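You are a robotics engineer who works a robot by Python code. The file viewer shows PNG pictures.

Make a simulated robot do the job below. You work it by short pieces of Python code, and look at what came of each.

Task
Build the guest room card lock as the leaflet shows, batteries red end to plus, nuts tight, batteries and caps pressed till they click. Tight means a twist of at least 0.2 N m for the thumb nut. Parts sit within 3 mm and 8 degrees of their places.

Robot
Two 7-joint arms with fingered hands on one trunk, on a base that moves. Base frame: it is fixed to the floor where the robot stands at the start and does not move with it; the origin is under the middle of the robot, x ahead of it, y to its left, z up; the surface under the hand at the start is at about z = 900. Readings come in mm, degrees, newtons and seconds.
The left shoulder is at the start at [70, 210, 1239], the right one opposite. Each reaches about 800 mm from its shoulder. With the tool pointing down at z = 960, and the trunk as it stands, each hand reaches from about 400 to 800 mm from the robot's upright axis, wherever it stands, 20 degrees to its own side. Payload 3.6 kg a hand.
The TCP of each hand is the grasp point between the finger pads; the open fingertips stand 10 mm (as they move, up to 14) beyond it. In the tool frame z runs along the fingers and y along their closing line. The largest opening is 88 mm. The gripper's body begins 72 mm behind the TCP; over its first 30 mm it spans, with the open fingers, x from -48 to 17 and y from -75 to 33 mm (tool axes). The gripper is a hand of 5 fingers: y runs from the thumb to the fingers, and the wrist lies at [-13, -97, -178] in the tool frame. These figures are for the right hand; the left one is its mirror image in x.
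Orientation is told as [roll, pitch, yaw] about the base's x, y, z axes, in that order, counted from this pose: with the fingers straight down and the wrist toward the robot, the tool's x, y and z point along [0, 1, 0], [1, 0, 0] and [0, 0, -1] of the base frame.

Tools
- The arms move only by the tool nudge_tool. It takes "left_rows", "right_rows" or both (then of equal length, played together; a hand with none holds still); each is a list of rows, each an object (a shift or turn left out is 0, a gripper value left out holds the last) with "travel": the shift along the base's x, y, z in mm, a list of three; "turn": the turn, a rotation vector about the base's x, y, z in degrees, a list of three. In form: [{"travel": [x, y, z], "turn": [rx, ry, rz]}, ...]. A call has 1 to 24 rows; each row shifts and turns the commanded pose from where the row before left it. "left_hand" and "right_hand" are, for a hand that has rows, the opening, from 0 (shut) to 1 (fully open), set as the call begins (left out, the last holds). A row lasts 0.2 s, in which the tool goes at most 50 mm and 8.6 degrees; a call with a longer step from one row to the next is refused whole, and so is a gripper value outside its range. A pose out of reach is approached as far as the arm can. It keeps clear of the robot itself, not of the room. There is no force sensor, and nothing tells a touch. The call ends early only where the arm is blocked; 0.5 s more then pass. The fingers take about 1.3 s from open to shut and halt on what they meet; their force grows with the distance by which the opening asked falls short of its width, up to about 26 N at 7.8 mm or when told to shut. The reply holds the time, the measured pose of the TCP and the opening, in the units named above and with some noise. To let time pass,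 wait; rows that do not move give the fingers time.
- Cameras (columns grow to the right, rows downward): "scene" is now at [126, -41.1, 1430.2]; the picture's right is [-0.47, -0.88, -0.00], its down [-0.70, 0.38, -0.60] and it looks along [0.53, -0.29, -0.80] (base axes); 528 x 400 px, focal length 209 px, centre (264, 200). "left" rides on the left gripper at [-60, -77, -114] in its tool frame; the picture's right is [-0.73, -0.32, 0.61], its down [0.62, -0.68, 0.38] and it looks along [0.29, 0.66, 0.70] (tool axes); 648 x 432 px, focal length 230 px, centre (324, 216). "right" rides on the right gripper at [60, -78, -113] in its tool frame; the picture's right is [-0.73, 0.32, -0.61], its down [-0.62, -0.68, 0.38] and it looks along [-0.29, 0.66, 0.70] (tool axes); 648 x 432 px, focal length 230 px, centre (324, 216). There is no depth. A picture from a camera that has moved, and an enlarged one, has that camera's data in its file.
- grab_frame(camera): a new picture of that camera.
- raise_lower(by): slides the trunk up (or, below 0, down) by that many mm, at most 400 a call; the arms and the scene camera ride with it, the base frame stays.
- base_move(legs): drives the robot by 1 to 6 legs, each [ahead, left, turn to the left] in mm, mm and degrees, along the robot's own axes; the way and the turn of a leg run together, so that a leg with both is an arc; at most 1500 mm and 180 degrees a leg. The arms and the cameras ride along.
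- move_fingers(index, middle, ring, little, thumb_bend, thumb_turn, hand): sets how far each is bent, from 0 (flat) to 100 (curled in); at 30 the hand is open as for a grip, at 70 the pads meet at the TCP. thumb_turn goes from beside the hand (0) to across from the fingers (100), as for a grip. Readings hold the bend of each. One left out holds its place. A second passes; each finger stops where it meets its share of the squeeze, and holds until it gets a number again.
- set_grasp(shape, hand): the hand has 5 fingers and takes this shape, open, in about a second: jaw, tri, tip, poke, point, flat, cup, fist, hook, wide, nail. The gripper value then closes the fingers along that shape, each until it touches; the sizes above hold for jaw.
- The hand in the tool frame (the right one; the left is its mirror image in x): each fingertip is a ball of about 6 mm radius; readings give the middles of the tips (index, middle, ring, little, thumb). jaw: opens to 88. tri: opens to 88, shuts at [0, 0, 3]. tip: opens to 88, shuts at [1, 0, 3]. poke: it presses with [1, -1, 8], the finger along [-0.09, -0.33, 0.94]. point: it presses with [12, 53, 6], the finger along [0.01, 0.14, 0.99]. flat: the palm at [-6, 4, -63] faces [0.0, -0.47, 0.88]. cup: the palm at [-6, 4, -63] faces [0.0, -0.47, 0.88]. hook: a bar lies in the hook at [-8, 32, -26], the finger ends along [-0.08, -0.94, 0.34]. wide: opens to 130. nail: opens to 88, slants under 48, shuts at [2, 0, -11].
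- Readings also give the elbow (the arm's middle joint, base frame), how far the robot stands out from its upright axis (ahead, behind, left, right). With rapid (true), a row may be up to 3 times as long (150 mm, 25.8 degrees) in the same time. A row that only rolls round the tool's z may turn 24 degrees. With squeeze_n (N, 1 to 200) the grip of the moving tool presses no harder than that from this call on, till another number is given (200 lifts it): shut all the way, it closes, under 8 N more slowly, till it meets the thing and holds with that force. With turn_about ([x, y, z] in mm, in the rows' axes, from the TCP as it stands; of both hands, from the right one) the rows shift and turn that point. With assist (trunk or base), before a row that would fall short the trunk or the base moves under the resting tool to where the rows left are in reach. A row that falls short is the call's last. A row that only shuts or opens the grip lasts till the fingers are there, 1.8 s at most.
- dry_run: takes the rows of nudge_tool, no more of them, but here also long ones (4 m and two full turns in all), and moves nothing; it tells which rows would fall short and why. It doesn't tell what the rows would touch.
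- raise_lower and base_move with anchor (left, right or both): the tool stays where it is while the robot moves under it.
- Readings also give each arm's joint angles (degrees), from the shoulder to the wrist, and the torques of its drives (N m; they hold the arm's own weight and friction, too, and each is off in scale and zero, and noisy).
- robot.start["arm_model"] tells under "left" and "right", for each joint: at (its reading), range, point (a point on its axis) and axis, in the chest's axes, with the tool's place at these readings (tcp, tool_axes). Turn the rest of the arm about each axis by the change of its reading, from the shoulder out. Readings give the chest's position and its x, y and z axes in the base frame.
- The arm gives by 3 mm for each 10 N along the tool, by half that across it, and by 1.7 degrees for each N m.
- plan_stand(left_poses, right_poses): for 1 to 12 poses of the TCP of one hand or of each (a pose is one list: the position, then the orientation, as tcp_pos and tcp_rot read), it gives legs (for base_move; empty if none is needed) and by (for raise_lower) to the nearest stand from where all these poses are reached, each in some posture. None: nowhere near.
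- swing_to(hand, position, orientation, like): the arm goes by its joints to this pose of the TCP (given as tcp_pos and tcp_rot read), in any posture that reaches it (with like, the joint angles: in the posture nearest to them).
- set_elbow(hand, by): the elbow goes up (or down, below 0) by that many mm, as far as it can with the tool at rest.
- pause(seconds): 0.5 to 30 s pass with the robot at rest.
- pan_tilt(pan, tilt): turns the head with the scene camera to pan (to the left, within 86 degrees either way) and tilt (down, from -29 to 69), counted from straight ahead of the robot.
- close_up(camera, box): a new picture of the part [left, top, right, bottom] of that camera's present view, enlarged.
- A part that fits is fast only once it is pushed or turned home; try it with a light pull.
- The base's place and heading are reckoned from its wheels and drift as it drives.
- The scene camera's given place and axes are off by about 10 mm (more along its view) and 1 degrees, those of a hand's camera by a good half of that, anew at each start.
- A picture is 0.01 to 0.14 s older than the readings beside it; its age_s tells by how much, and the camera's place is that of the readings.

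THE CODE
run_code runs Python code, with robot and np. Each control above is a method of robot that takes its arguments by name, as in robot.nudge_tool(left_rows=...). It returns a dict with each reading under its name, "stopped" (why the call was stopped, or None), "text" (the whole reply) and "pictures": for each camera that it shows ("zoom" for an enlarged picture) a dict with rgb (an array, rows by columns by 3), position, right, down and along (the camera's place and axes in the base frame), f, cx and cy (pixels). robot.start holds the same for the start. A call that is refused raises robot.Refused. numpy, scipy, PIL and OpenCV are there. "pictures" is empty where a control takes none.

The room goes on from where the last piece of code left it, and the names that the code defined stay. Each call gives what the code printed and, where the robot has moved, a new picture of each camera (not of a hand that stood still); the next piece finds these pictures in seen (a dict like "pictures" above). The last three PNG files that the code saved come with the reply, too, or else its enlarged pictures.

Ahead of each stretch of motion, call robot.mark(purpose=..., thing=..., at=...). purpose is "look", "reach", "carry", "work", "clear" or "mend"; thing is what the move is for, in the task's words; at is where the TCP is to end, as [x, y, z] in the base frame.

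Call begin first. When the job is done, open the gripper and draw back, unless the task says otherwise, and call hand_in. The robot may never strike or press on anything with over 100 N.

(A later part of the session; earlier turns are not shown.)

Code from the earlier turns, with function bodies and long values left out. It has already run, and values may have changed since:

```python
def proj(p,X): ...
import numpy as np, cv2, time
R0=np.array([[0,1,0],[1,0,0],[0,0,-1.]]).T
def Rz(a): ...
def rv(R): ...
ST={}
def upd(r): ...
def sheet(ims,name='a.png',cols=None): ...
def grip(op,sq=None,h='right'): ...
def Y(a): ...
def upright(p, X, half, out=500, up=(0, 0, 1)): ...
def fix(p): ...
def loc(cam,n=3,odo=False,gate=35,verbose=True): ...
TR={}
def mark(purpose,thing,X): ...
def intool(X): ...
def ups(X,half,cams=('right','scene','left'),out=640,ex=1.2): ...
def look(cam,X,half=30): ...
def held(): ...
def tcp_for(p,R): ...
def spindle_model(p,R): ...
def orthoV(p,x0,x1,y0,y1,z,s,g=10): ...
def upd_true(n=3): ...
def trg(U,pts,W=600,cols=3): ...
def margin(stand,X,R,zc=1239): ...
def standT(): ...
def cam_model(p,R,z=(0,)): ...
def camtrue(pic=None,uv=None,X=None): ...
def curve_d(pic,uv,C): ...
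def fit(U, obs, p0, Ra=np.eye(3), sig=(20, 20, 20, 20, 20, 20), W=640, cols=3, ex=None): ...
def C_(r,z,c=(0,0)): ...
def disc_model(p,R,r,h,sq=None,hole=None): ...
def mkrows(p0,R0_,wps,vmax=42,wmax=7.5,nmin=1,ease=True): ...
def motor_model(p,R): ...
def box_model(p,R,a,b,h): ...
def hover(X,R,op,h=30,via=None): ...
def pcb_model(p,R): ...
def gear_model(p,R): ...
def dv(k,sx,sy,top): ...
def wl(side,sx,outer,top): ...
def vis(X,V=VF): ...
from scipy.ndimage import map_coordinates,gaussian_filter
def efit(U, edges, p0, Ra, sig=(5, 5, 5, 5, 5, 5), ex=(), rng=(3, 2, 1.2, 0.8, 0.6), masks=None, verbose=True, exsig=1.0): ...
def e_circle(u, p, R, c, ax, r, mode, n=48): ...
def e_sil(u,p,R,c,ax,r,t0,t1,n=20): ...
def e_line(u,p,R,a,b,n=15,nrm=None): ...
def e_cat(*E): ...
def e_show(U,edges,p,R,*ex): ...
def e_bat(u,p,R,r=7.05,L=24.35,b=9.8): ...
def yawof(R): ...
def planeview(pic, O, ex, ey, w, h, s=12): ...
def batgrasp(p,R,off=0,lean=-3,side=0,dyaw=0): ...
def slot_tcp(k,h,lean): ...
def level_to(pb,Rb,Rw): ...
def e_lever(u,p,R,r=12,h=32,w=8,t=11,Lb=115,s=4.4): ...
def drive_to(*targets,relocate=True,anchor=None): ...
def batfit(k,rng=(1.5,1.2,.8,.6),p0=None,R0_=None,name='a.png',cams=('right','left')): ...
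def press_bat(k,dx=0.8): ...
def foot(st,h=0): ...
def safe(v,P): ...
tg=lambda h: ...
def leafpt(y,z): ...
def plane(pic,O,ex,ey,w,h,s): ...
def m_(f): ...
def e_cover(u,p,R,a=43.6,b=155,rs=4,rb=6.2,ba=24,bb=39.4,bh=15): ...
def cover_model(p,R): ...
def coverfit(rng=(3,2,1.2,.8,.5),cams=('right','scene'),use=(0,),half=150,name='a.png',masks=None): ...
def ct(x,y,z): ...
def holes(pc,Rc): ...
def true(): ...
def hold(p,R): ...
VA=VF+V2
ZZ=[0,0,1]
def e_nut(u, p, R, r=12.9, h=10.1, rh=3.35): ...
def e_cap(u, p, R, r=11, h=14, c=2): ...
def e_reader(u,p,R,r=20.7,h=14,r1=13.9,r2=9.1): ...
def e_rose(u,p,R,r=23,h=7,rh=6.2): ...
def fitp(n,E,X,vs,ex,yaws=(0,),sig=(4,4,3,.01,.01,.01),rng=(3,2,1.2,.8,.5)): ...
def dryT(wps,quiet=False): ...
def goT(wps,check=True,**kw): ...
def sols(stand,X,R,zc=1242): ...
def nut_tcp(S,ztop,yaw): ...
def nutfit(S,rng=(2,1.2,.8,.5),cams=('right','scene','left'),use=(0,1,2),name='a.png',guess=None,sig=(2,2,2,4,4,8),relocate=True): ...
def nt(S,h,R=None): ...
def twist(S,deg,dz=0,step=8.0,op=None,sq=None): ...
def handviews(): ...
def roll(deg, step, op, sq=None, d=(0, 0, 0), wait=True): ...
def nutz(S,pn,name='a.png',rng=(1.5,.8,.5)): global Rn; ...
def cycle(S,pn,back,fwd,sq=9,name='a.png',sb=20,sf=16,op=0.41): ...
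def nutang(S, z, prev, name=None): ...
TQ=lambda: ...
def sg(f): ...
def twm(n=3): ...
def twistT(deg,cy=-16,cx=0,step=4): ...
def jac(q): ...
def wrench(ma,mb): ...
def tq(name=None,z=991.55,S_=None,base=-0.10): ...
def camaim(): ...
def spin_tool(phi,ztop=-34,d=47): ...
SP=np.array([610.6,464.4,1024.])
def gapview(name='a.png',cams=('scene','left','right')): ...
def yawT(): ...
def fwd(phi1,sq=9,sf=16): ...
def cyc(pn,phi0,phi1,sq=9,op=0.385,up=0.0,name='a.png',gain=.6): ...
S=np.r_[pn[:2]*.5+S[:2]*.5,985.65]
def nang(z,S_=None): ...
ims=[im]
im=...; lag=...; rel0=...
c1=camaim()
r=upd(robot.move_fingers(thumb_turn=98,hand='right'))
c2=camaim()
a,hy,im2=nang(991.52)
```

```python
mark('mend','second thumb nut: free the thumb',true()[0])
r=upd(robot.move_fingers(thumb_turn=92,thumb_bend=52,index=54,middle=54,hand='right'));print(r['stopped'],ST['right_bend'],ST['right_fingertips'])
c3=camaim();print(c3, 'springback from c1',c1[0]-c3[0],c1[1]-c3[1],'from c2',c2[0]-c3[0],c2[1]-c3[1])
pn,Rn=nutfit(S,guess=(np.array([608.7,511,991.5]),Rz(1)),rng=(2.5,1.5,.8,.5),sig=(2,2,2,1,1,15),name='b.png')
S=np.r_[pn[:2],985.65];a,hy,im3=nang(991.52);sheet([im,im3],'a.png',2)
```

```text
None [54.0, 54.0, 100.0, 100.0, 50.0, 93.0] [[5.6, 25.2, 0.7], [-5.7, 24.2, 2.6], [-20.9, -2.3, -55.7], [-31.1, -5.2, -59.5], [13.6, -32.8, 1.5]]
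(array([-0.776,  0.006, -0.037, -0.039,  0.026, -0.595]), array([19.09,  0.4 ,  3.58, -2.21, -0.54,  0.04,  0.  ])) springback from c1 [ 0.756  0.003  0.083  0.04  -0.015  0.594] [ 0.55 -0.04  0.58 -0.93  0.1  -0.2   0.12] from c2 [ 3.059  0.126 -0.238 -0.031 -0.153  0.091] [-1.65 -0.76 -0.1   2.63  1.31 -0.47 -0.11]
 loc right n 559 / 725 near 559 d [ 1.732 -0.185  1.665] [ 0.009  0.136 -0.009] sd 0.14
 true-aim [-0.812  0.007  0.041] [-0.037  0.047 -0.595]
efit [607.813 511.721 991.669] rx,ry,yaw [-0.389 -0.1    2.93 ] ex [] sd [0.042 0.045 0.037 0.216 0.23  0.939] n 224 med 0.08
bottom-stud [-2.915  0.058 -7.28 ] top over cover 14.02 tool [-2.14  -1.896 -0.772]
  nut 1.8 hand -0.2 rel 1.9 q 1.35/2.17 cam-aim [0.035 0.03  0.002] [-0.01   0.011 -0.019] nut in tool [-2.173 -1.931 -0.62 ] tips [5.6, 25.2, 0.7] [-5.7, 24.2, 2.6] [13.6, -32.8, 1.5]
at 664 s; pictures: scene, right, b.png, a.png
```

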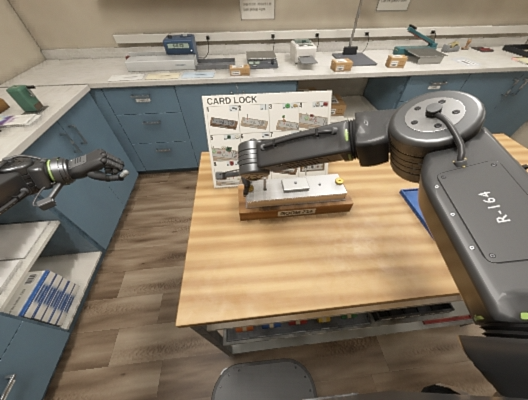

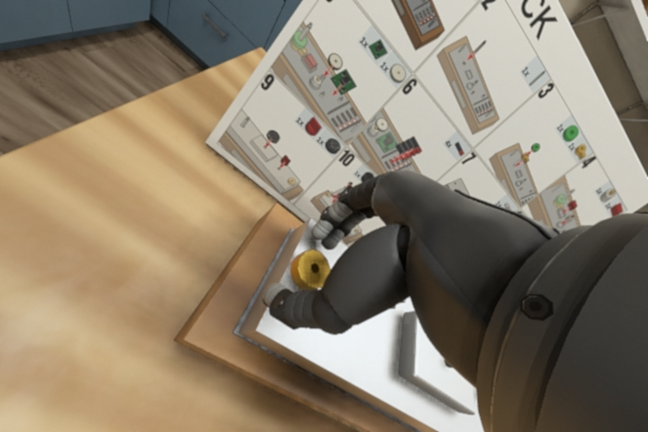

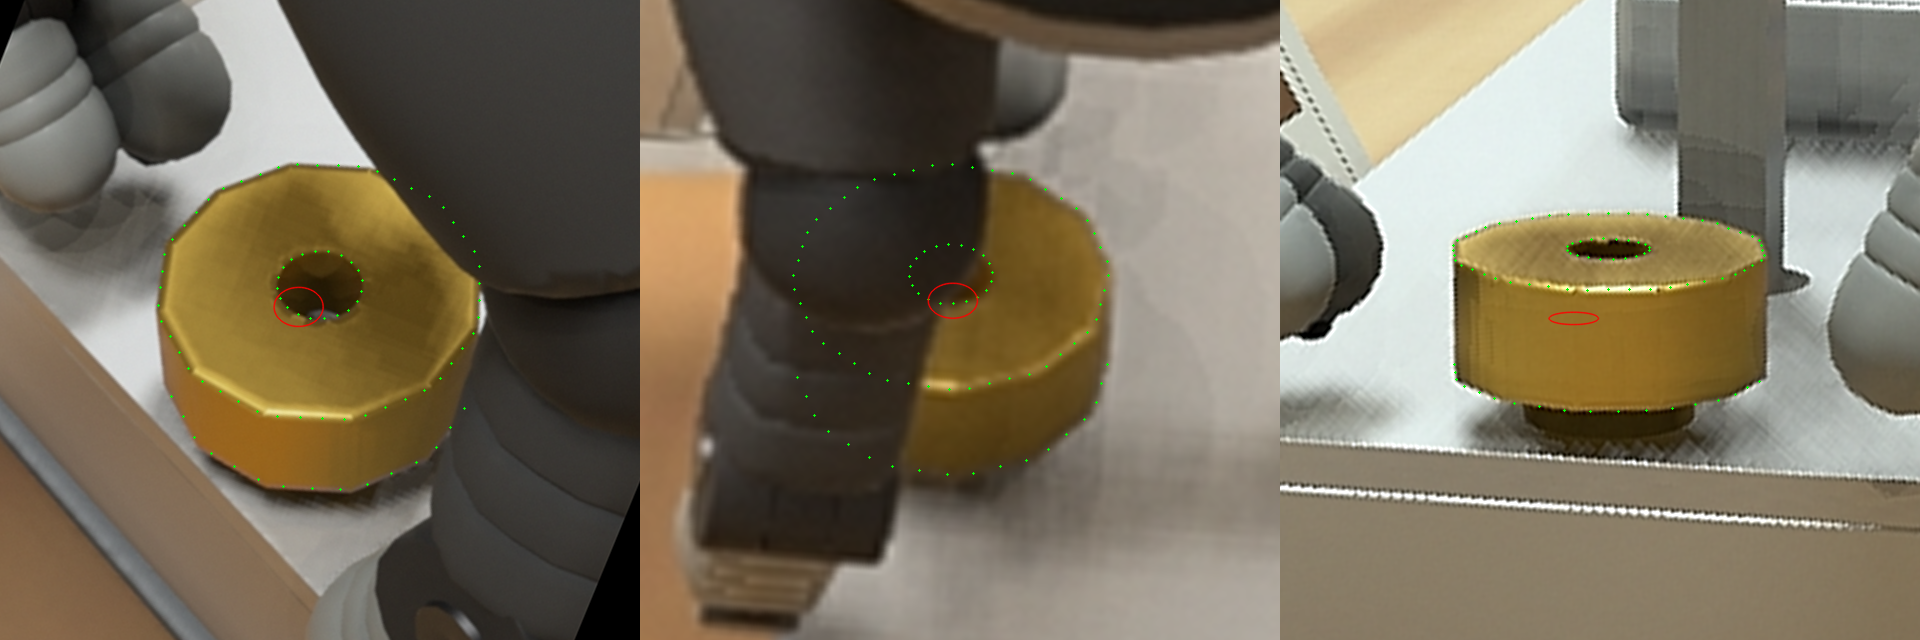

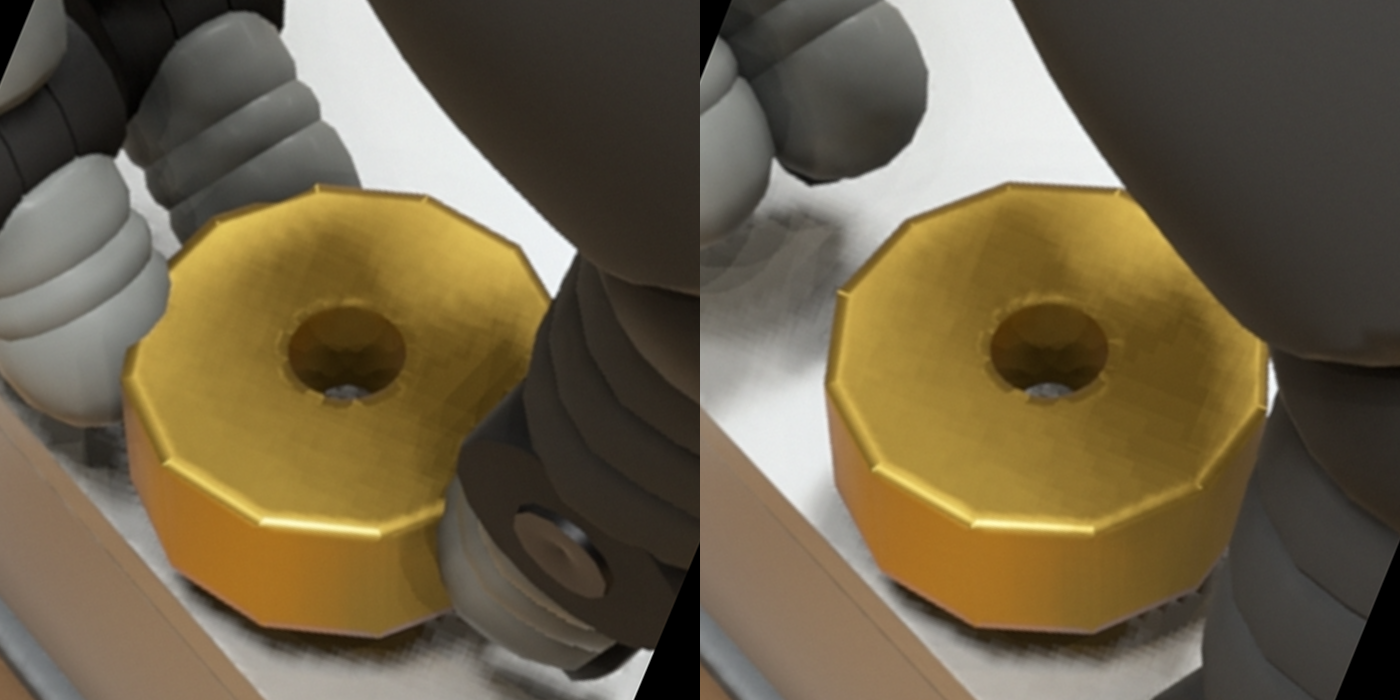

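```python
SP=SP+[-2.4,0,0]
mark('work','second thumb nut: tighten',S+[0,0,5])
pt,Rt=true();R1=Rz(30-yawT())@Rt;tgt=np.array([S[0],S[1],990.3])-R1@np.array([-1.2,0,0])
goT([(pt+(tgt-pt)*.85,R1,10)],op=0.42)
upd_true(3);a,hy,im=nang(991.6);u0=camaim()
```

```text
t=665.6 aim [607.589 512.926 990.412] meas-aim [-0.076 -0.244 -0.912] [-0.231  0.186 -0.195] w 37.2 q [ 101   19 -119   86   72  -36   52]
 loc right n 375 / 512 near 366 d [-1.027 -0.329  0.957] [ 0.05  -0.045 -0.073] sd 0.08
 true-aim [-0.288 -0.274  0.188] [-0.278 -0.014 -0.198]
  nut 1.8 hand 29.8 rel 2.0 q 0.88/2.00 cam-aim [-0.002  0.007  0.003] [-0.011  0.002 -0.009] nut in tool [-1.059 -0.017 -1.01 ] tips [7.0, 24.0, 3.0] [-7.1, 23.4, 3.0] [0.3, -24.9, 3.0]
at 666 s; pictures: scene, right, 4794_zoom.png, 4795_zoom.png, 4796_zoom.png
```

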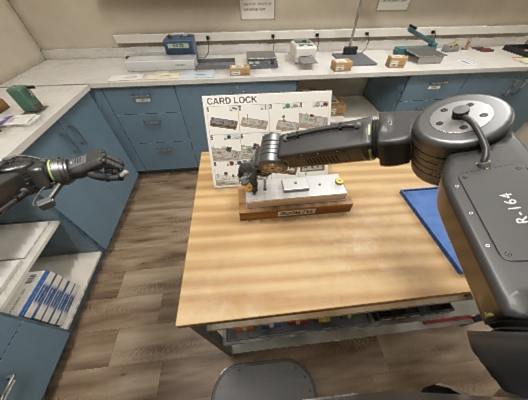

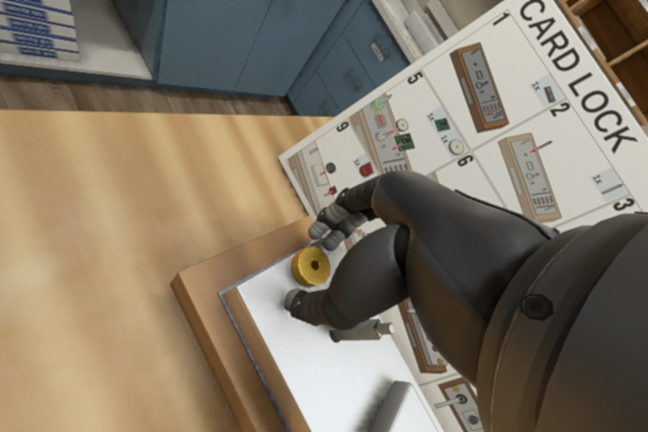

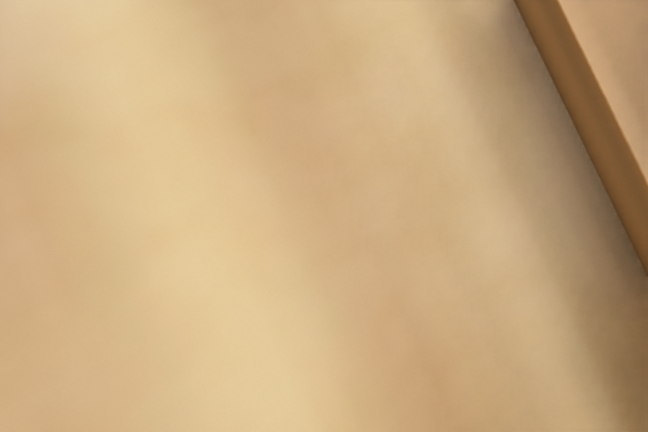

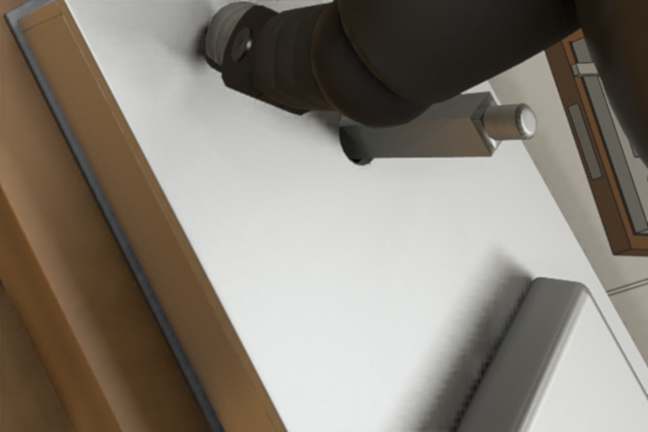

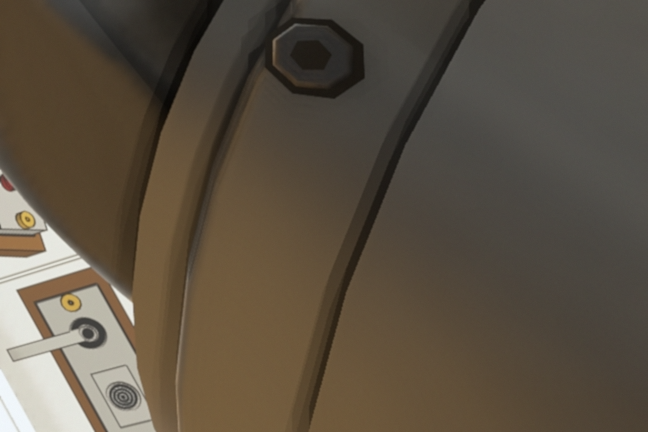

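```python
grip(0,20)
twistT(-24,cy=-5,cx=-1,step=6)
a,hy,im2=nang(991.55);c1=camaim();print(c1,u0[1]);sheet([im,im2],'a.png',2)
```

```text
grip w 19.8 tips [[7.1, 14.5, 2.9], [-8.2, 15.2, 3.5], [-21.5, -4.9, -48.8], [-30.1, -6.3, -53.5], [0.4, -16.0, 1.2]] err [-2.742 -0.046  0.145]
t=668.6 aim [608.332 510.8   990.6  ] meas-aim [-1.116  0.613 -1.7  ] [ 0.255 -0.123  0.703] w 17.1 q [ 101   15 -119   87   61  -52   83]
  nut 1.8 hand 6.5 rel 25.2 q 1.37/2.15 cam-aim [-1.156  1.816 -0.365] [ 0.243 -0.125  0.704] nut in tool [-0.94   0.539 -1.327] tips [8.3, 13.2, 2.7] [-8.5, 13.8, 2.7] [-3.0, -16.5, 1.9]
(array([-1.175,  1.809, -0.36 ,  0.242, -0.123,  0.705]), array([21.86,  4.26,  3.1 , -5.43, -0.97, -1.07, -0.03])) [19.11  1.18  4.16 -2.5  -0.16  0.4  -0.03]
at 669 s; pictures: scene, right, a.png
```

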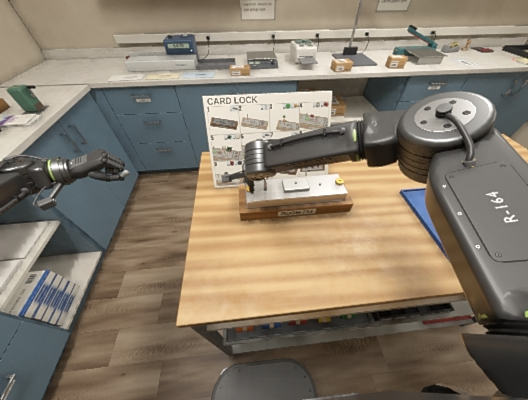

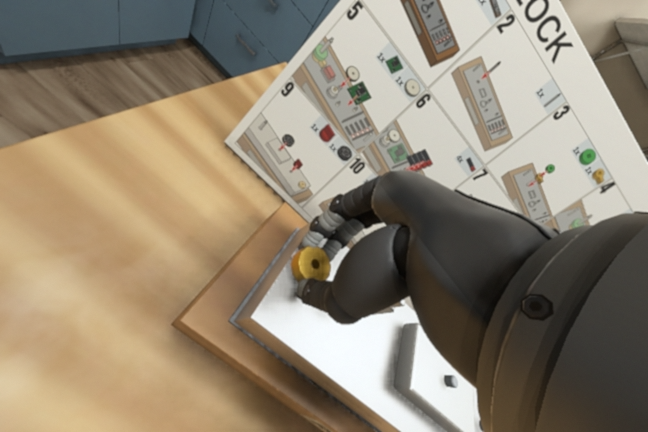

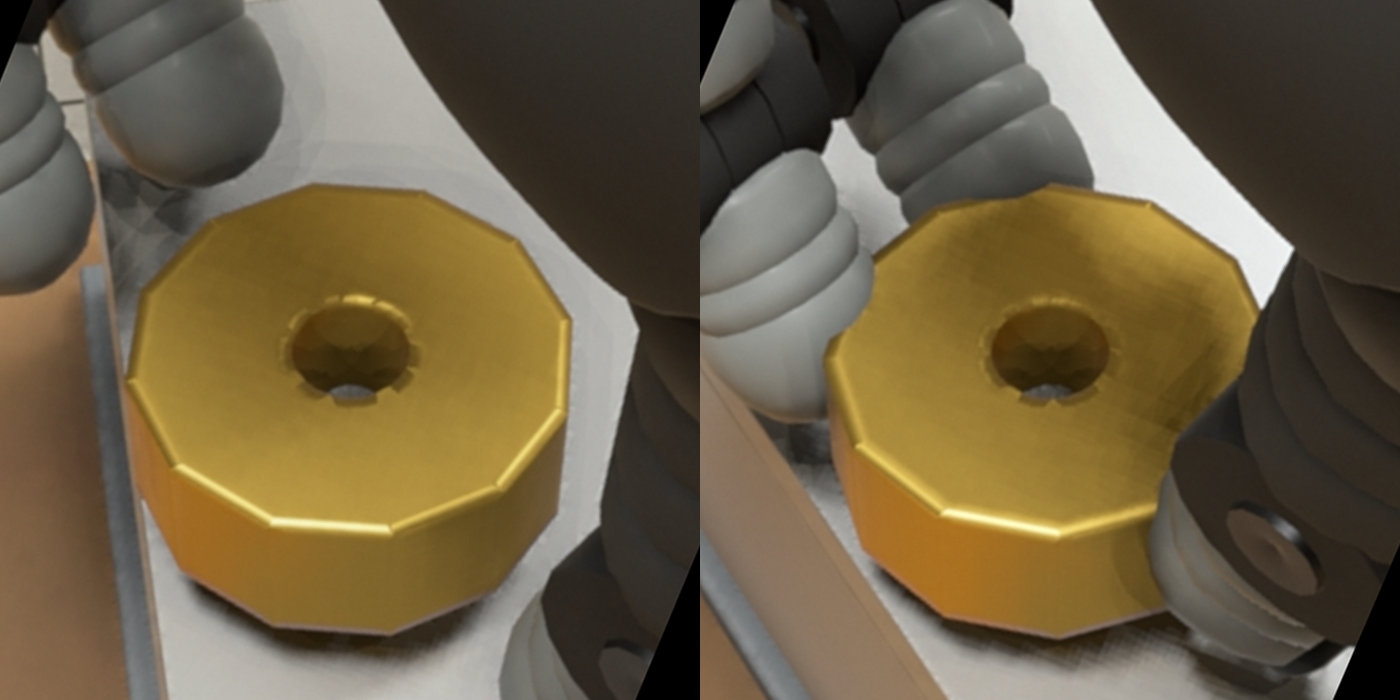

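```python
twistT(-8,cy=-1,cx=-1,step=4)
a,hy,im3=nang(991.55);c2=camaim();print(c2);sheet([im2,im3],'a.png',2)
```

```text
t=669.5 aim [608.476 510.665 990.6  ] meas-aim [-0.878  0.564 -2.   ] [ 0.435 -0.163  0.804] w 17.0 q [ 100   13 -118   86   61  -57   90]
  nut 29.8 hand -1.3 rel 1.1 q 0.99/1.85 cam-aim [-0.893  1.813 -0.651] [ 0.392 -0.184  0.878] nut in tool [-0.722  0.256 -1.613] tips [8.3, 13.2, 2.7] [-6.5, 14.4, 3.3] [-4.0, -15.5, 2.0]
(array([-0.969,  1.793, -0.638,  0.397, -0.184,  0.895]), array([19.42,  3.6 ,  2.96, -5.09, -0.77, -1.07,  0.11]))
at 670 s; pictures: scene, right, a.png
```

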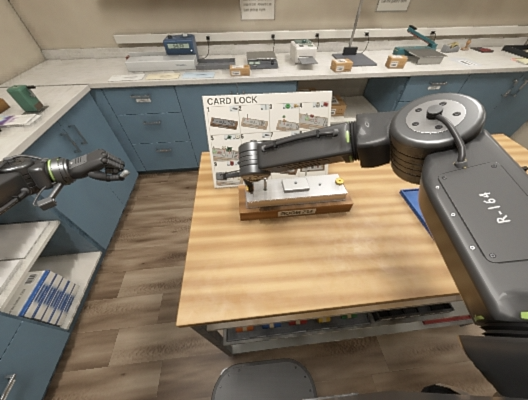

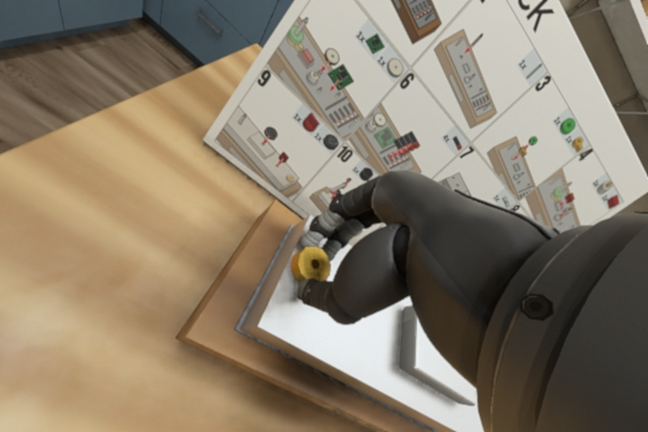

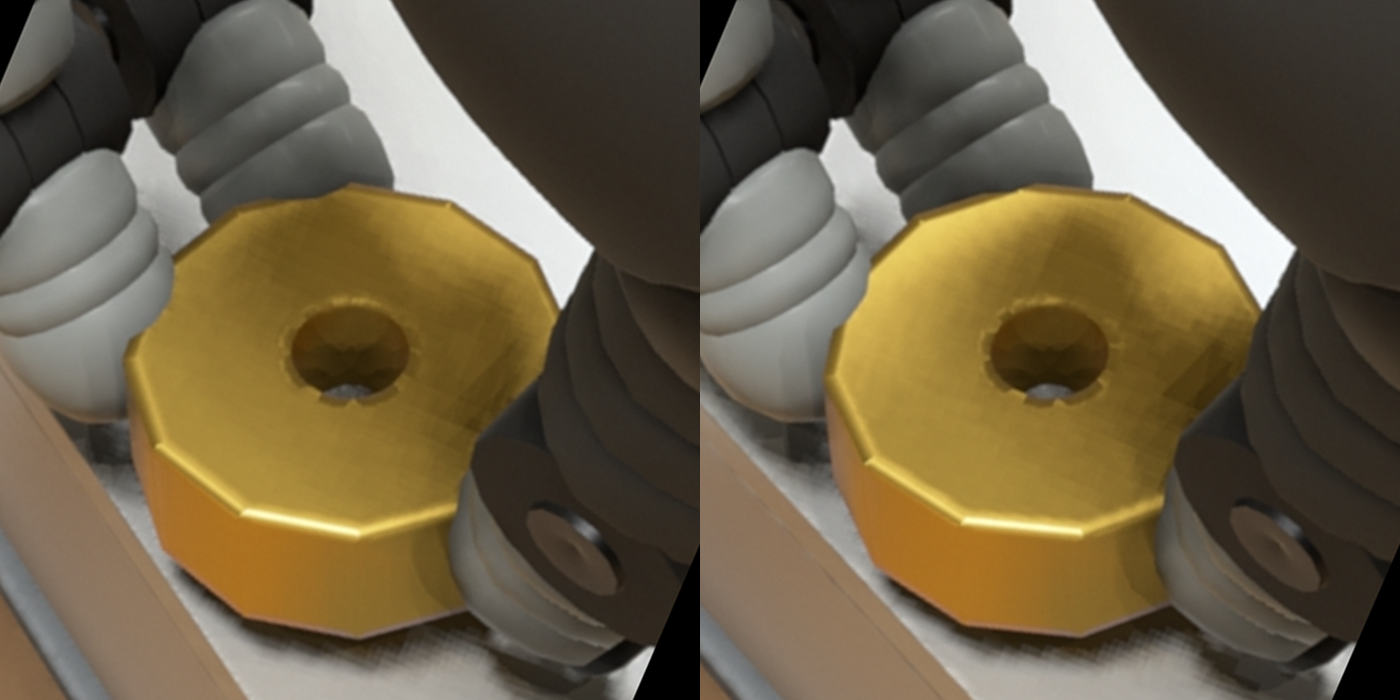

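```python
mark('clear','second thumb nut',S+[0,0,60])
grip(0.40)
c3=camaim();print('springback',c2[0]-c3[0],c2[1]-c3[1])
qq=np.array(ST['right_joint angles']);wrench((0,0,c2[1],qq),(0,0,c3[1],qq))
pn,Rn=nutfit(S,guess=(np.r_[S[:2],991.6],Rz(0)),rng=(2.5,1.5,.8,.5),sig=(2,2,2,1,1,15),name='b.png')
a,hy,im=nang(991.6,np.r_[pn[:2],0]);NUTL=(pn.copy(),a)
```

```text
grip w 35.2 tips [[6.7, 22.9, 2.7], [-8.1, 22.9, 2.9], [-21.2, -5.8, -47.3], [-30.9, -6.7, -53.6], [-0.8, -23.7, 2.7]] err [-2.595 -1.382 -0.055]
springback [-0.766  1.533 -0.007  0.125 -0.058  0.672] [-0.26  2.37 -0.83 -3.06 -0.3  -1.06  0.12]
[ 3.347 -3.987 -1.149 -0.29 ] res [-0.49  -0.441  0.856 -1.021  0.042 -0.054 -0.02 ]
[ 9.34   0.409 -2.105 -0.802  1.044 -0.653] res [-0.444  0.232  0.646  0.    -0.015 -0.018 -0.003]
 loc right n 608 / 787 near 608 d [ 0.741 -0.359  0.435] [0.062 0.057 0.018] sd 0.14
 true-aim [-0.196  0.307 -0.563] [ 0.264 -0.099  0.204]
efit [607.74  511.721 991.714] rx,ry,yaw [-0.272 -0.059 -0.845] ex [] sd [0.044 0.042 0.038 0.216 0.262 0.9  ] n 218 med 0.08
bottom-stud [-0.06  -0.063 -7.236] top over cover 14.06 tool [ 0.756 -0.558 -1.667]
  nut 29.5 hand -2.0 rel 1.5 q 1.20/2.00 cam-aim [ 0.094 -0.013 -0.157] [-0.012 -0.042 -0.005] nut in tool [ 0.766 -0.651 -1.711] tips [6.7, 22.9, 2.7] [-8.1, 22.9, 2.9] [-0.8, -23.7, 2.7]
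at 671 s; pictures: scene, right, b.png
```

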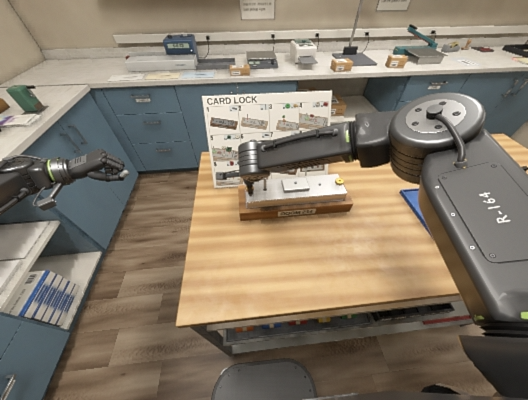

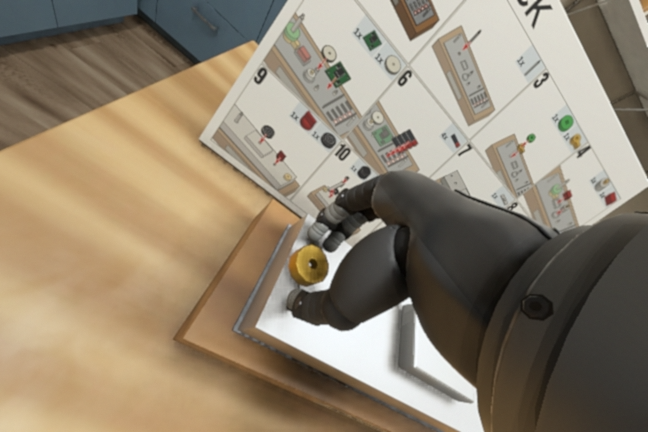

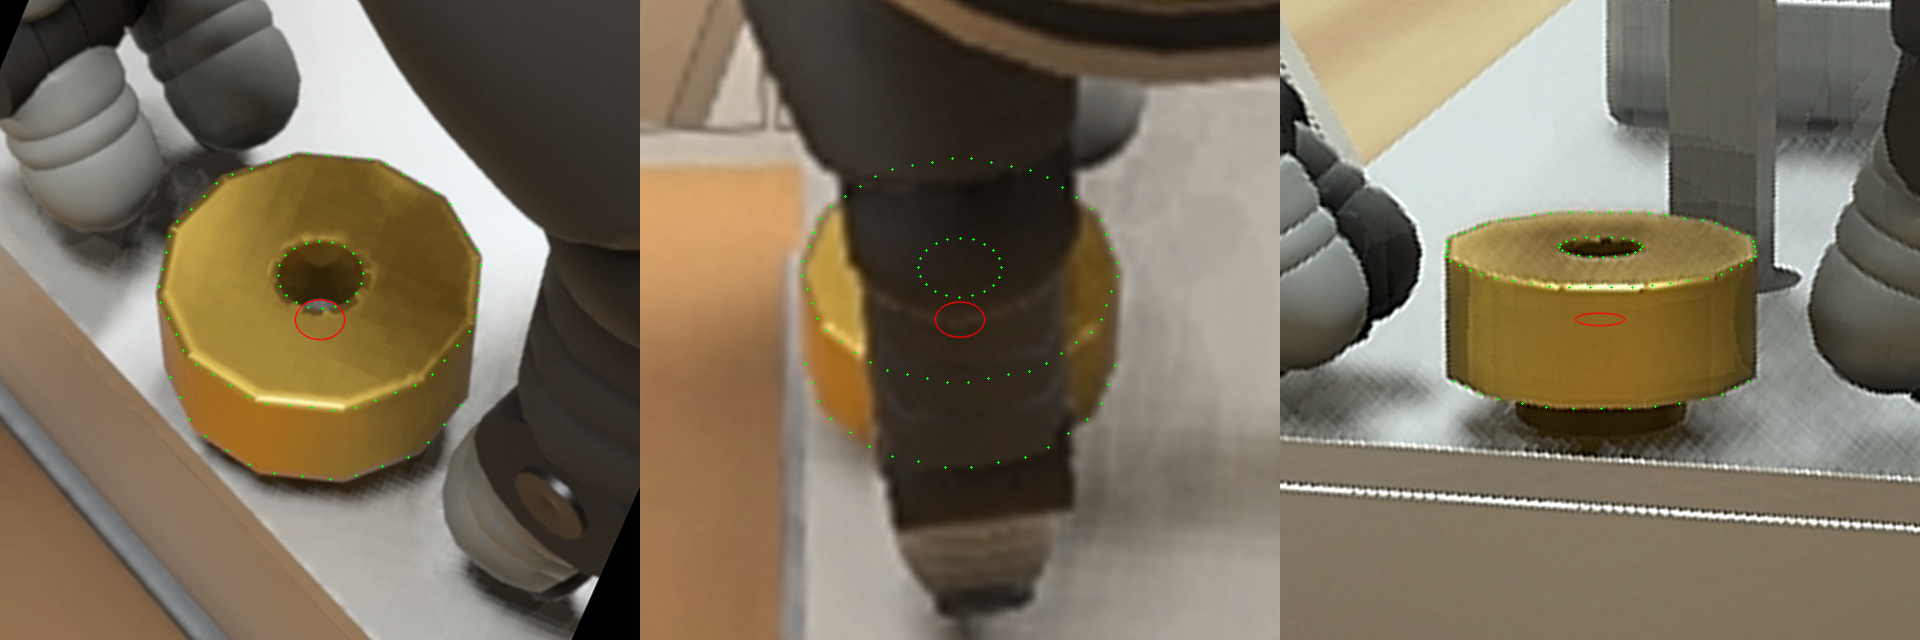

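```python
K0=np.array([340,-194,915.])
ims=[];UK=[]
for i in (19,2,5,10):
    u=upright(VA[i],K0,26,480);UK.append(u if isinstance(u,dict) else u[0]);print(type(u),VA[i]['position'])
loc('scene',2,verbose=False);loc('left',2,verbose=False)
UK+=ups(K0,26,cams=('scene','left'),out=480)
sheet([u['rgb'] for u in UK],'a.png',3)
print(sg(leafpt),sg(plane),sg(planeview))
```

```text
<class 'dict'> [ 154.137 -141.749 1444.085]
<class 'dict'> [ 337.199 -202.547 1330.671]
<class 'dict'> [ 286.807 -272.851 1330.838]
<class 'dict'> [  89.813 -100.322 1443.222]
leafpt(y,z) plane(pic,O,ex,ey,w,h,s) planeview(pic,O,ex,ey,w,h,s=12)
at 671 s; pictures: a.png
```

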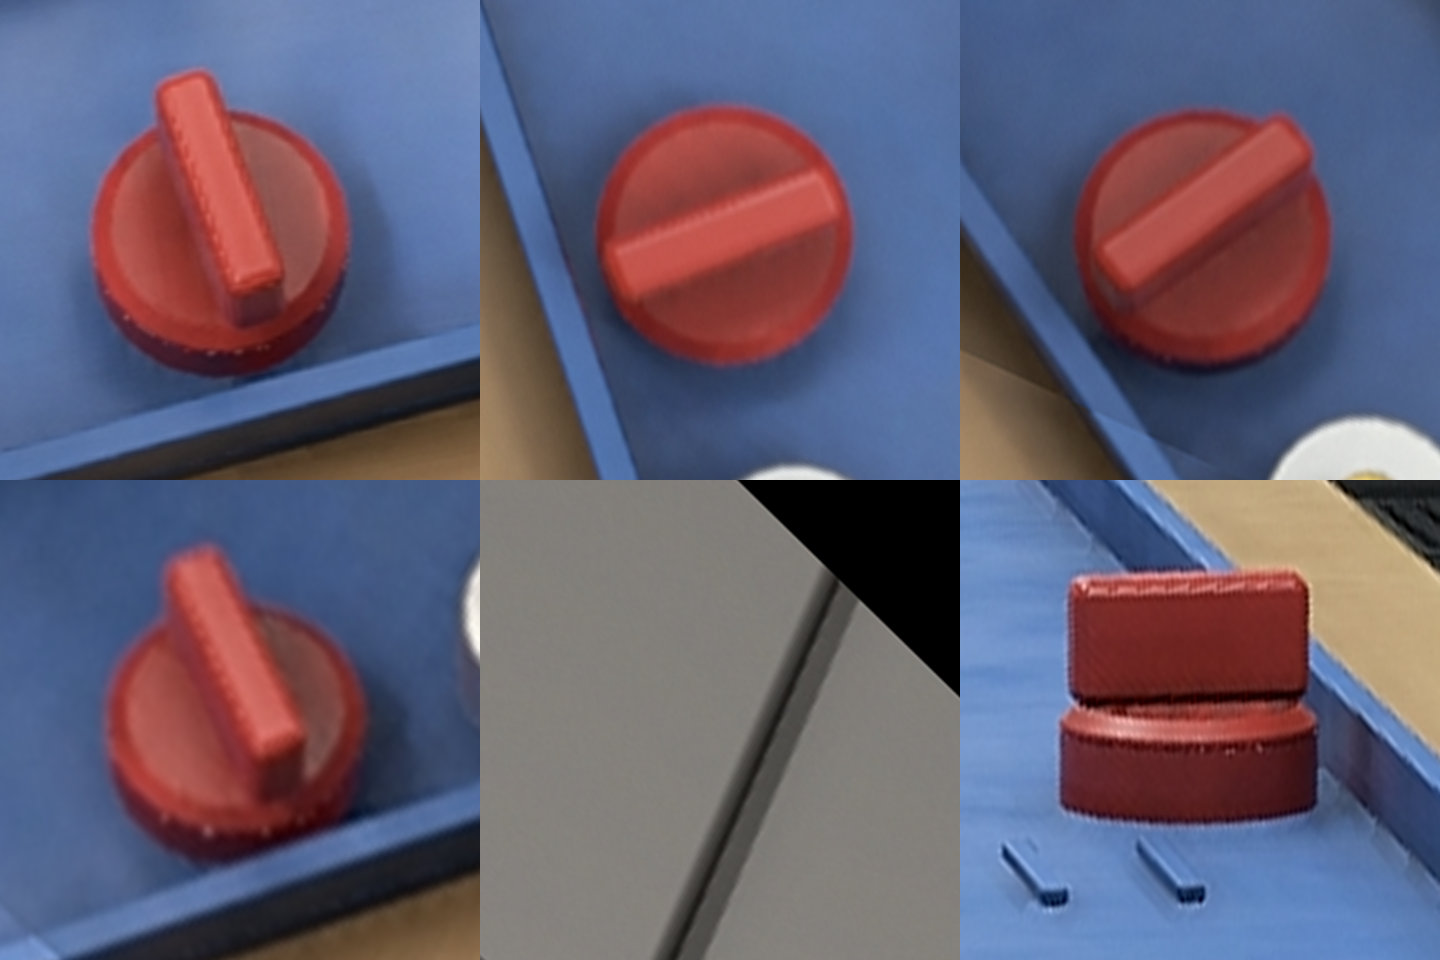

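```python
def e_knob(u,p,R,hb=8.0,L_=12.6,w=3.1,H=24.0,r=14.0):
    Z=np.array([0,0,1.]);c=R.T@(u['position']-p)
    E=[e_sil(u,p,R,np.zeros(3),Z,r,1.0,hb-.5),e_circle(u,p,R,np.zeros(3),Z,r,'near')]
    return E
print(sg(e_circle));
import dis
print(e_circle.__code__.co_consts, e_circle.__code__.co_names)
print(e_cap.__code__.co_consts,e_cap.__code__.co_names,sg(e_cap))
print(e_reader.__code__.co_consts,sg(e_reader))
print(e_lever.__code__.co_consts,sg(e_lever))
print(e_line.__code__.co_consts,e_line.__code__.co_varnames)
dis.dis(e_cap)
```

```text
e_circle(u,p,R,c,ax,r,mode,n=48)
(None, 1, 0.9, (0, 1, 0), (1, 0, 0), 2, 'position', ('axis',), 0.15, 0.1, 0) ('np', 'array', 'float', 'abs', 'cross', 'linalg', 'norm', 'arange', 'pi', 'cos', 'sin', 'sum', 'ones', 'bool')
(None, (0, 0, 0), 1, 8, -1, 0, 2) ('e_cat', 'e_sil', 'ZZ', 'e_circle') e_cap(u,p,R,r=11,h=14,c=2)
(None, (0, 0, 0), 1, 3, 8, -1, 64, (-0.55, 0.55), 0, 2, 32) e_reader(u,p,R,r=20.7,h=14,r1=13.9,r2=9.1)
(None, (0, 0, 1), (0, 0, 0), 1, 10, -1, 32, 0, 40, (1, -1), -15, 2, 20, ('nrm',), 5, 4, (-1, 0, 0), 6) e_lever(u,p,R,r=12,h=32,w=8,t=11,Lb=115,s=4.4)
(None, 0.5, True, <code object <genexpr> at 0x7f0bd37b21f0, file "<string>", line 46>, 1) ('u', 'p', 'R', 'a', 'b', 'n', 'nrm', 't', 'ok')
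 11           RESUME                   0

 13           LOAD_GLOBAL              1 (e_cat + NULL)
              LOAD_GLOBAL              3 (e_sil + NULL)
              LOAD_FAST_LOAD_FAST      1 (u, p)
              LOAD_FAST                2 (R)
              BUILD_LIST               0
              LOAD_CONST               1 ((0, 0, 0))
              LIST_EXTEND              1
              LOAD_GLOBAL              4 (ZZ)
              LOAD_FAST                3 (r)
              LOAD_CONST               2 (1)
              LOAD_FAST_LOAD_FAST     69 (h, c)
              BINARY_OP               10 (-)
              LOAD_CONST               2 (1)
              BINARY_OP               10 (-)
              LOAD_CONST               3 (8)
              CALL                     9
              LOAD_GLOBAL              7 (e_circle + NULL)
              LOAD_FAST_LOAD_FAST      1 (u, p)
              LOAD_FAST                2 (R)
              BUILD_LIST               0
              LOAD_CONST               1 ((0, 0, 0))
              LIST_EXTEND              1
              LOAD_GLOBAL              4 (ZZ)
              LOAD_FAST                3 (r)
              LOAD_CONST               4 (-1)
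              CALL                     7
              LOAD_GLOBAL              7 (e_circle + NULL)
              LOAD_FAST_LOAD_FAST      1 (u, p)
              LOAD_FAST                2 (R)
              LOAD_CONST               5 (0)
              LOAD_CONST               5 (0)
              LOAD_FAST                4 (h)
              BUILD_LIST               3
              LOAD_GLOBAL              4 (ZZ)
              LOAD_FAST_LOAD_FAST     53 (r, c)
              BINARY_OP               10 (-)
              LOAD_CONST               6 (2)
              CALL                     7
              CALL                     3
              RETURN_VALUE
at 671 s; pictures: none, as the robot has not moved
```

```python
def e_knob(u,p,R,r=14.0,hb=8.0,Lk=13.0,w=3.5,H=24.0):
    c=R.T@(u['position']-p)
    E=[e_sil(u,p,R,[0,0,0],ZZ,r,1.2,hb-.5,8),e_circle(u,p,R,[0,0,0.3],ZZ,r-.1,-1)]
    k=.35
    def ed(a,b,n1,n2,n):
        m=(np.array(a)+np.array(b))/2;f1=np.dot(n1,c-m)>0;f2=np.dot(n2,c-m)>0
        if f1!=f2:
            o=-k*(np.array(n1)+np.array(n2))
            E.append(e_line(u,p,R,np.array(a)+o,np.array(b)+o,n))
    for s in (1,-1):
        ed([-Lk+2,s*w,H],[Lk-2,s*w,H],[0,s,0],[0,0,1],14)
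        ed([s*Lk,-w+1.3,H],[s*Lk,w-1.3,H],[s,0,0],[0,0,1],4)
        for t in (1,-1): ed([s*Lk,t*w,13],[s*Lk,t*w,H-2],[s,0,0],[0,t,0],6)
    if c[2]>1.0*np.hypot(c[0],c[1]):
        E.append(e_circle(u,p,R,[0,0,hb],ZZ,r,1))
    return e_cat(*E)
UK=[upright(VA[i],K0+[0,1,3],26,600) for i in (19,20)]+ups(K0+[0,1,3],26,cams=('left',),out=600)
out=efit(UK[:2],e_knob,np.array([340,-192,906.9]),Rz(0),sig=(3,3,1,.3,.3,5),ex=(14,8,13,3.5,24),rng=(2.5,1.5,1,.6),exsig=.7)
print(out);pk,Rk=out[:2]
UK+=[upright(VA[i],K0+[0,1,3],26,600) for i in (2,5,10)]
sheet(e_show(UK,e_knob,pk,Rk,*(out[2] if len(out)>2 else ())),'a.png',3)
```

```text
efit [ 341.834 -192.315  905.687] rx,ry,yaw [-0.027 -0.013  4.584] ex [13.906  8.45  13.433  2.77  23.166] sd [0.243 0.081 0.667 0.232 0.276 0.536] n 110 med 0.06
(array([ 341.834, -192.315,  905.687]), array([[ 0.997, -0.08 , -0.   ],
       [ 0.08 ,  0.997,  0.   ],
       [ 0.   , -0.   ,  1.   ]]))
<string>:42: RuntimeWarning: invalid value encountered in sqrt
Traceback (most recent call last):
  File "code245", line 21, in <module>
    sheet(e_show(UK,e_knob,pk,Rk,*(out[2] if len(out)>2 else ())),'a.png',3)
          ~~~~~~^^^^^^^^^^^^^^^^^^^^^^^^^^^^^^^^^^^^^^^^^^^^^^^^^
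ValueError: cannot convert float NaN to integer
at 671 s; pictures: 4899_zoom.png
```

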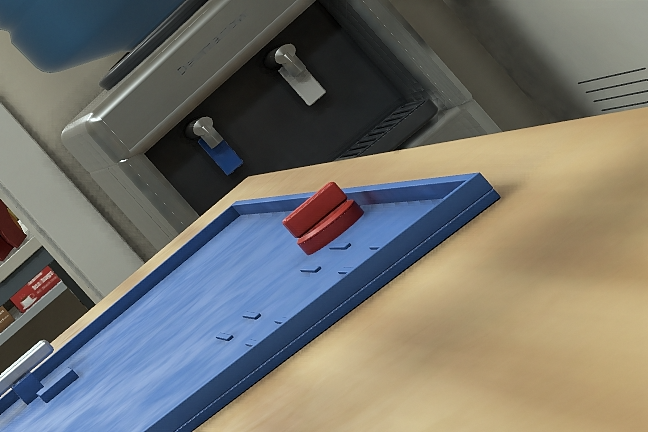

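```python
UK=UK[:3]
pk,Rk=efit([UK[0],UK[2]],e_knob,np.array([341,-192.3,906.9]),Rz(3),sig=(3,3,.3,.3,.3,5),rng=(2.5,1.5,1,.6))
UK2=UK+[upright(VA[i],K0+[0,1,3],26,600) for i in (5,10)]
sheet(e_show(UK2,e_knob,pk,Rk),'a.png',3)
for i in (5,10):
    try: efit([upright(VA[i],K0+[0,1,3],26,600)],e_knob,pk,Rk,sig=(3,3,.05,.1,.1,5),rng=(2.5,1.5,1,.6))
    except Exception as e: print(e)
```

```text
efit [ 341.583 -192.306  906.436] rx,ry,yaw [-0.139  0.013  2.25 ] ex [] sd [0.049 0.048 0.056 0.184 0.204 0.363] n 176 med 0.10
efit [ 340.497 -193.828  906.433] rx,ry,yaw [-0.107 -0.012  6.511] ex [] sd [0.045 0.046 0.05  0.095 0.097 0.507] n 103 med 0.12
efit [ 340.72  -193.81   906.436] rx,ry,yaw [-0.165 -0.001 -0.701] ex [] sd [0.059 0.041 0.05  0.093 0.098 0.363] n 110 med 0.09
at 671 s; pictures: a.png
```

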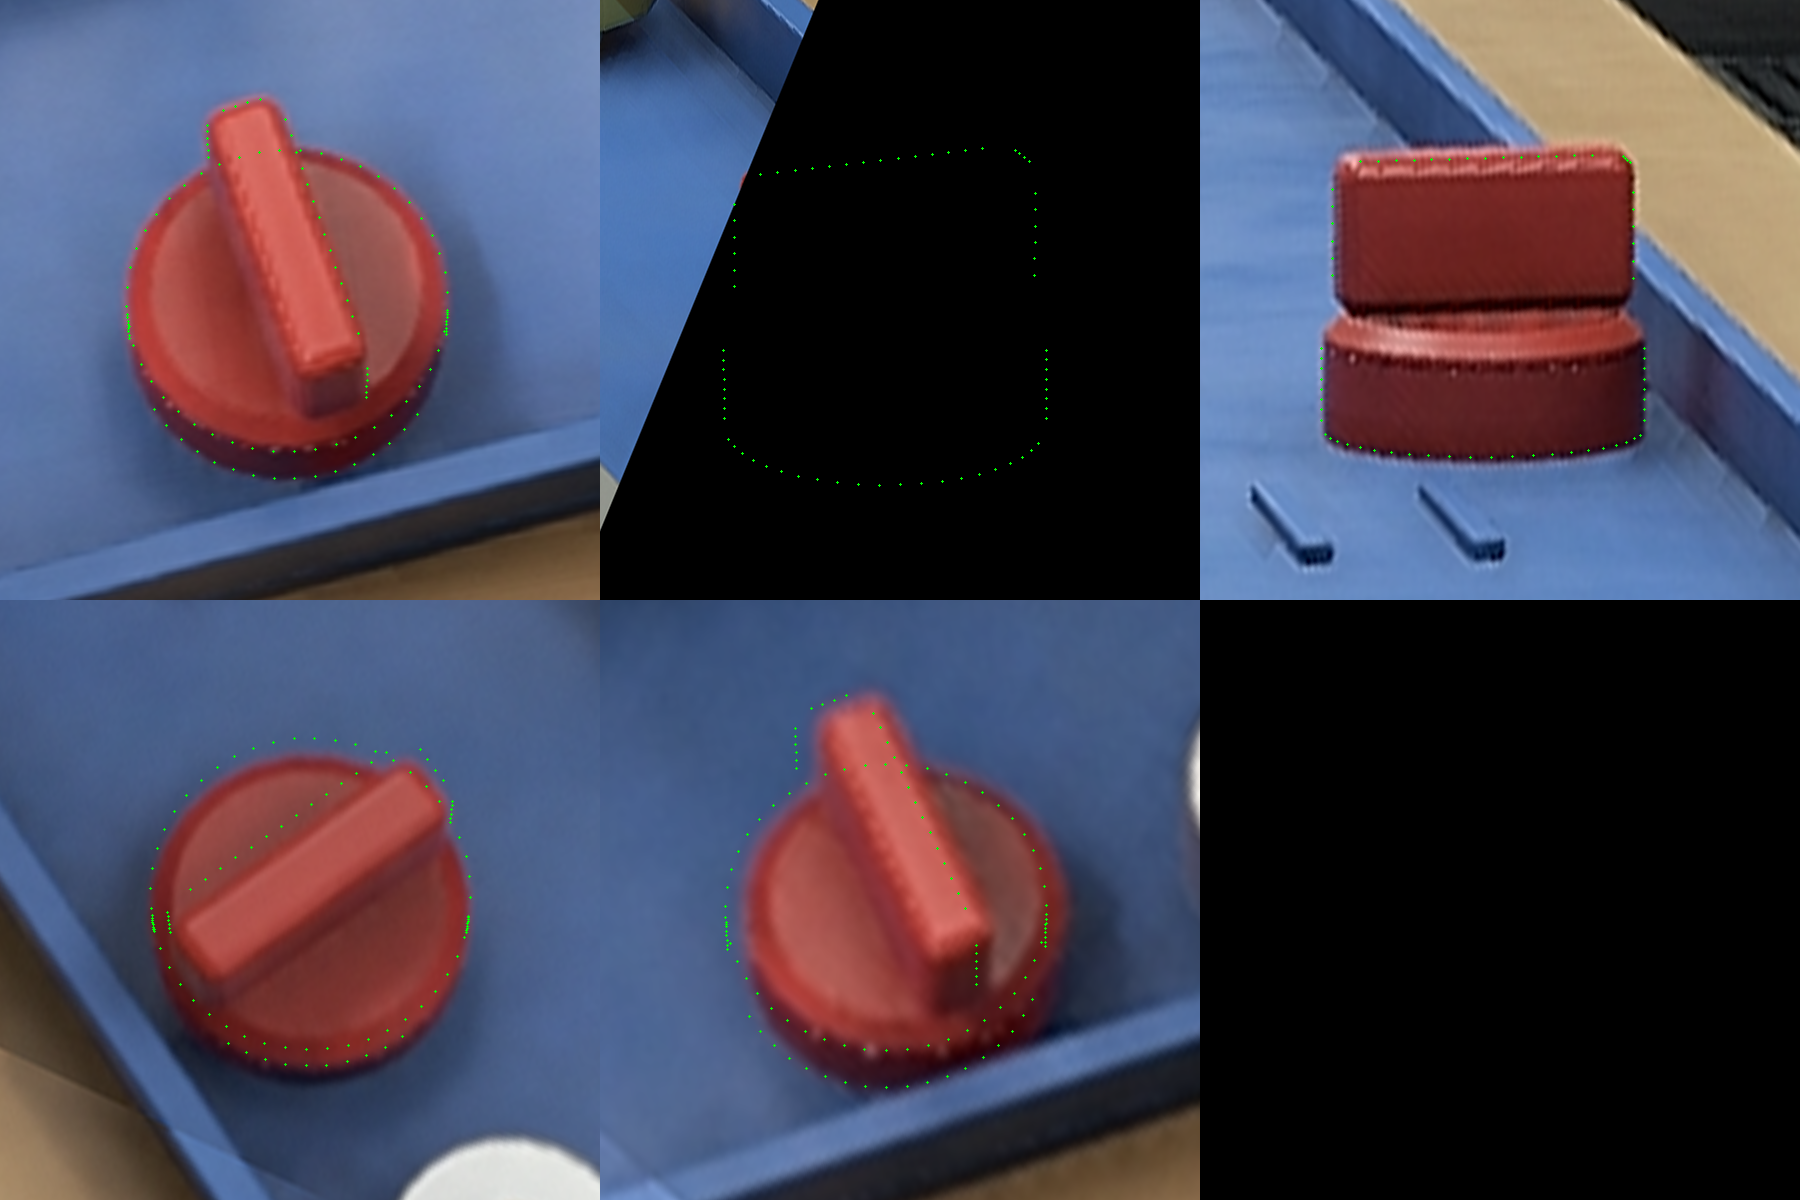

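```python
e_knob.__defaults__=(14.0,8.0,13.2,3.0,24.5)
pk,Rk=efit([UK[0],UK[2]],e_knob,np.array([341.6,-192.3,906.6]),Rz(3),sig=(3,3,.3,.3,.3,5),rng=(1.5,1,.6))
KT=pk+[0,0,24.5];RK=Y(-90+yawof(Rk))
pt,Rt=true()
wps=[(pt+[0,0.5,30],Rt,25),(pt+[-10,0,62],Rt,35),(np.array([545,330,1055.]),Y(-8),48),(np.array([450,60,1020.]),Y(-32),48),(np.array([368,-120,990.]),Y(-65),45),(KT+[0,0,45],RK,30),(KT+[0,0,22],RK,15)]
dryT(wps)
```

```text
efit [ 341.653 -192.292  906.214] rx,ry,yaw [-0.429 -0.071  3.269] ex [] sd [0.049 0.047 0.046 0.194 0.2   0.376] n 174 med 0.09
every row is in reach
at 671 s; pictures: scene
```

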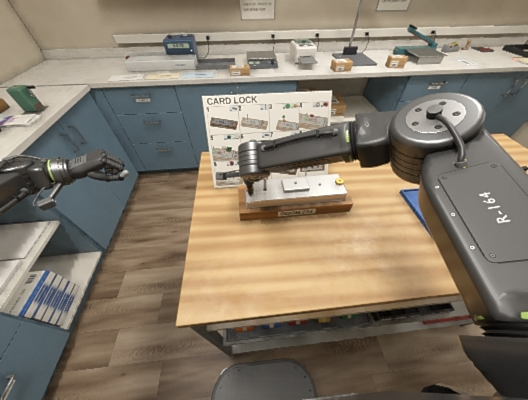

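```python
mark('reach','red knob',KT+[0,0,-2])
goT(wps[:2]+wps[2:4],op=0.40,sq=9) if False else None
goT(wps,op=0.40,sq=10)
camtrue()
U=ups(pk+[0,0,12],30,cams=('right','scene','left'),out=640)
p,R=efit(U[:1],e_knob,pk,Rk,sig=(3,3,.05,.3,.3,5),rng=(2.5,1.5,.8,.5))
sheet(e_show(U,e_knob,p,R),'a.png',3);print(p,intool(p+[0,0,24.5]),true()[0],ST['right_fingertips'])
```

```text
t=676.9 aim [ 341.653 -192.292  952.714] meas-aim [ 1.347 -3.303 -0.114] [ 0.089  0.205 -0.163] w 35.3 q [ 109   98 -127   83   51  -65   87]
 camtrue-aim [ 2.828 -4.144 -0.395] [ 0.031  0.253 -0.065]
efit [ 343.19  -192.954  906.217] rx,ry,yaw [-0.031 -0.001  4.917] ex [] sd [0.061 0.066 0.05  0.211 0.241 0.543] n 99 med 0.09
[ 343.19  -192.954  906.217] [-1.    -3.532 21.61 ] [ 344.481 -196.436  952.319] [[7.5, 23.9, 3.0], [-8.1, 22.9, 2.9], [-21.2, -5.8, -47.3], [-31.4, -6.6, -52.4], [-0.1, -24.5, 2.8]]
at 677 s; pictures: scene, right, a.png
```

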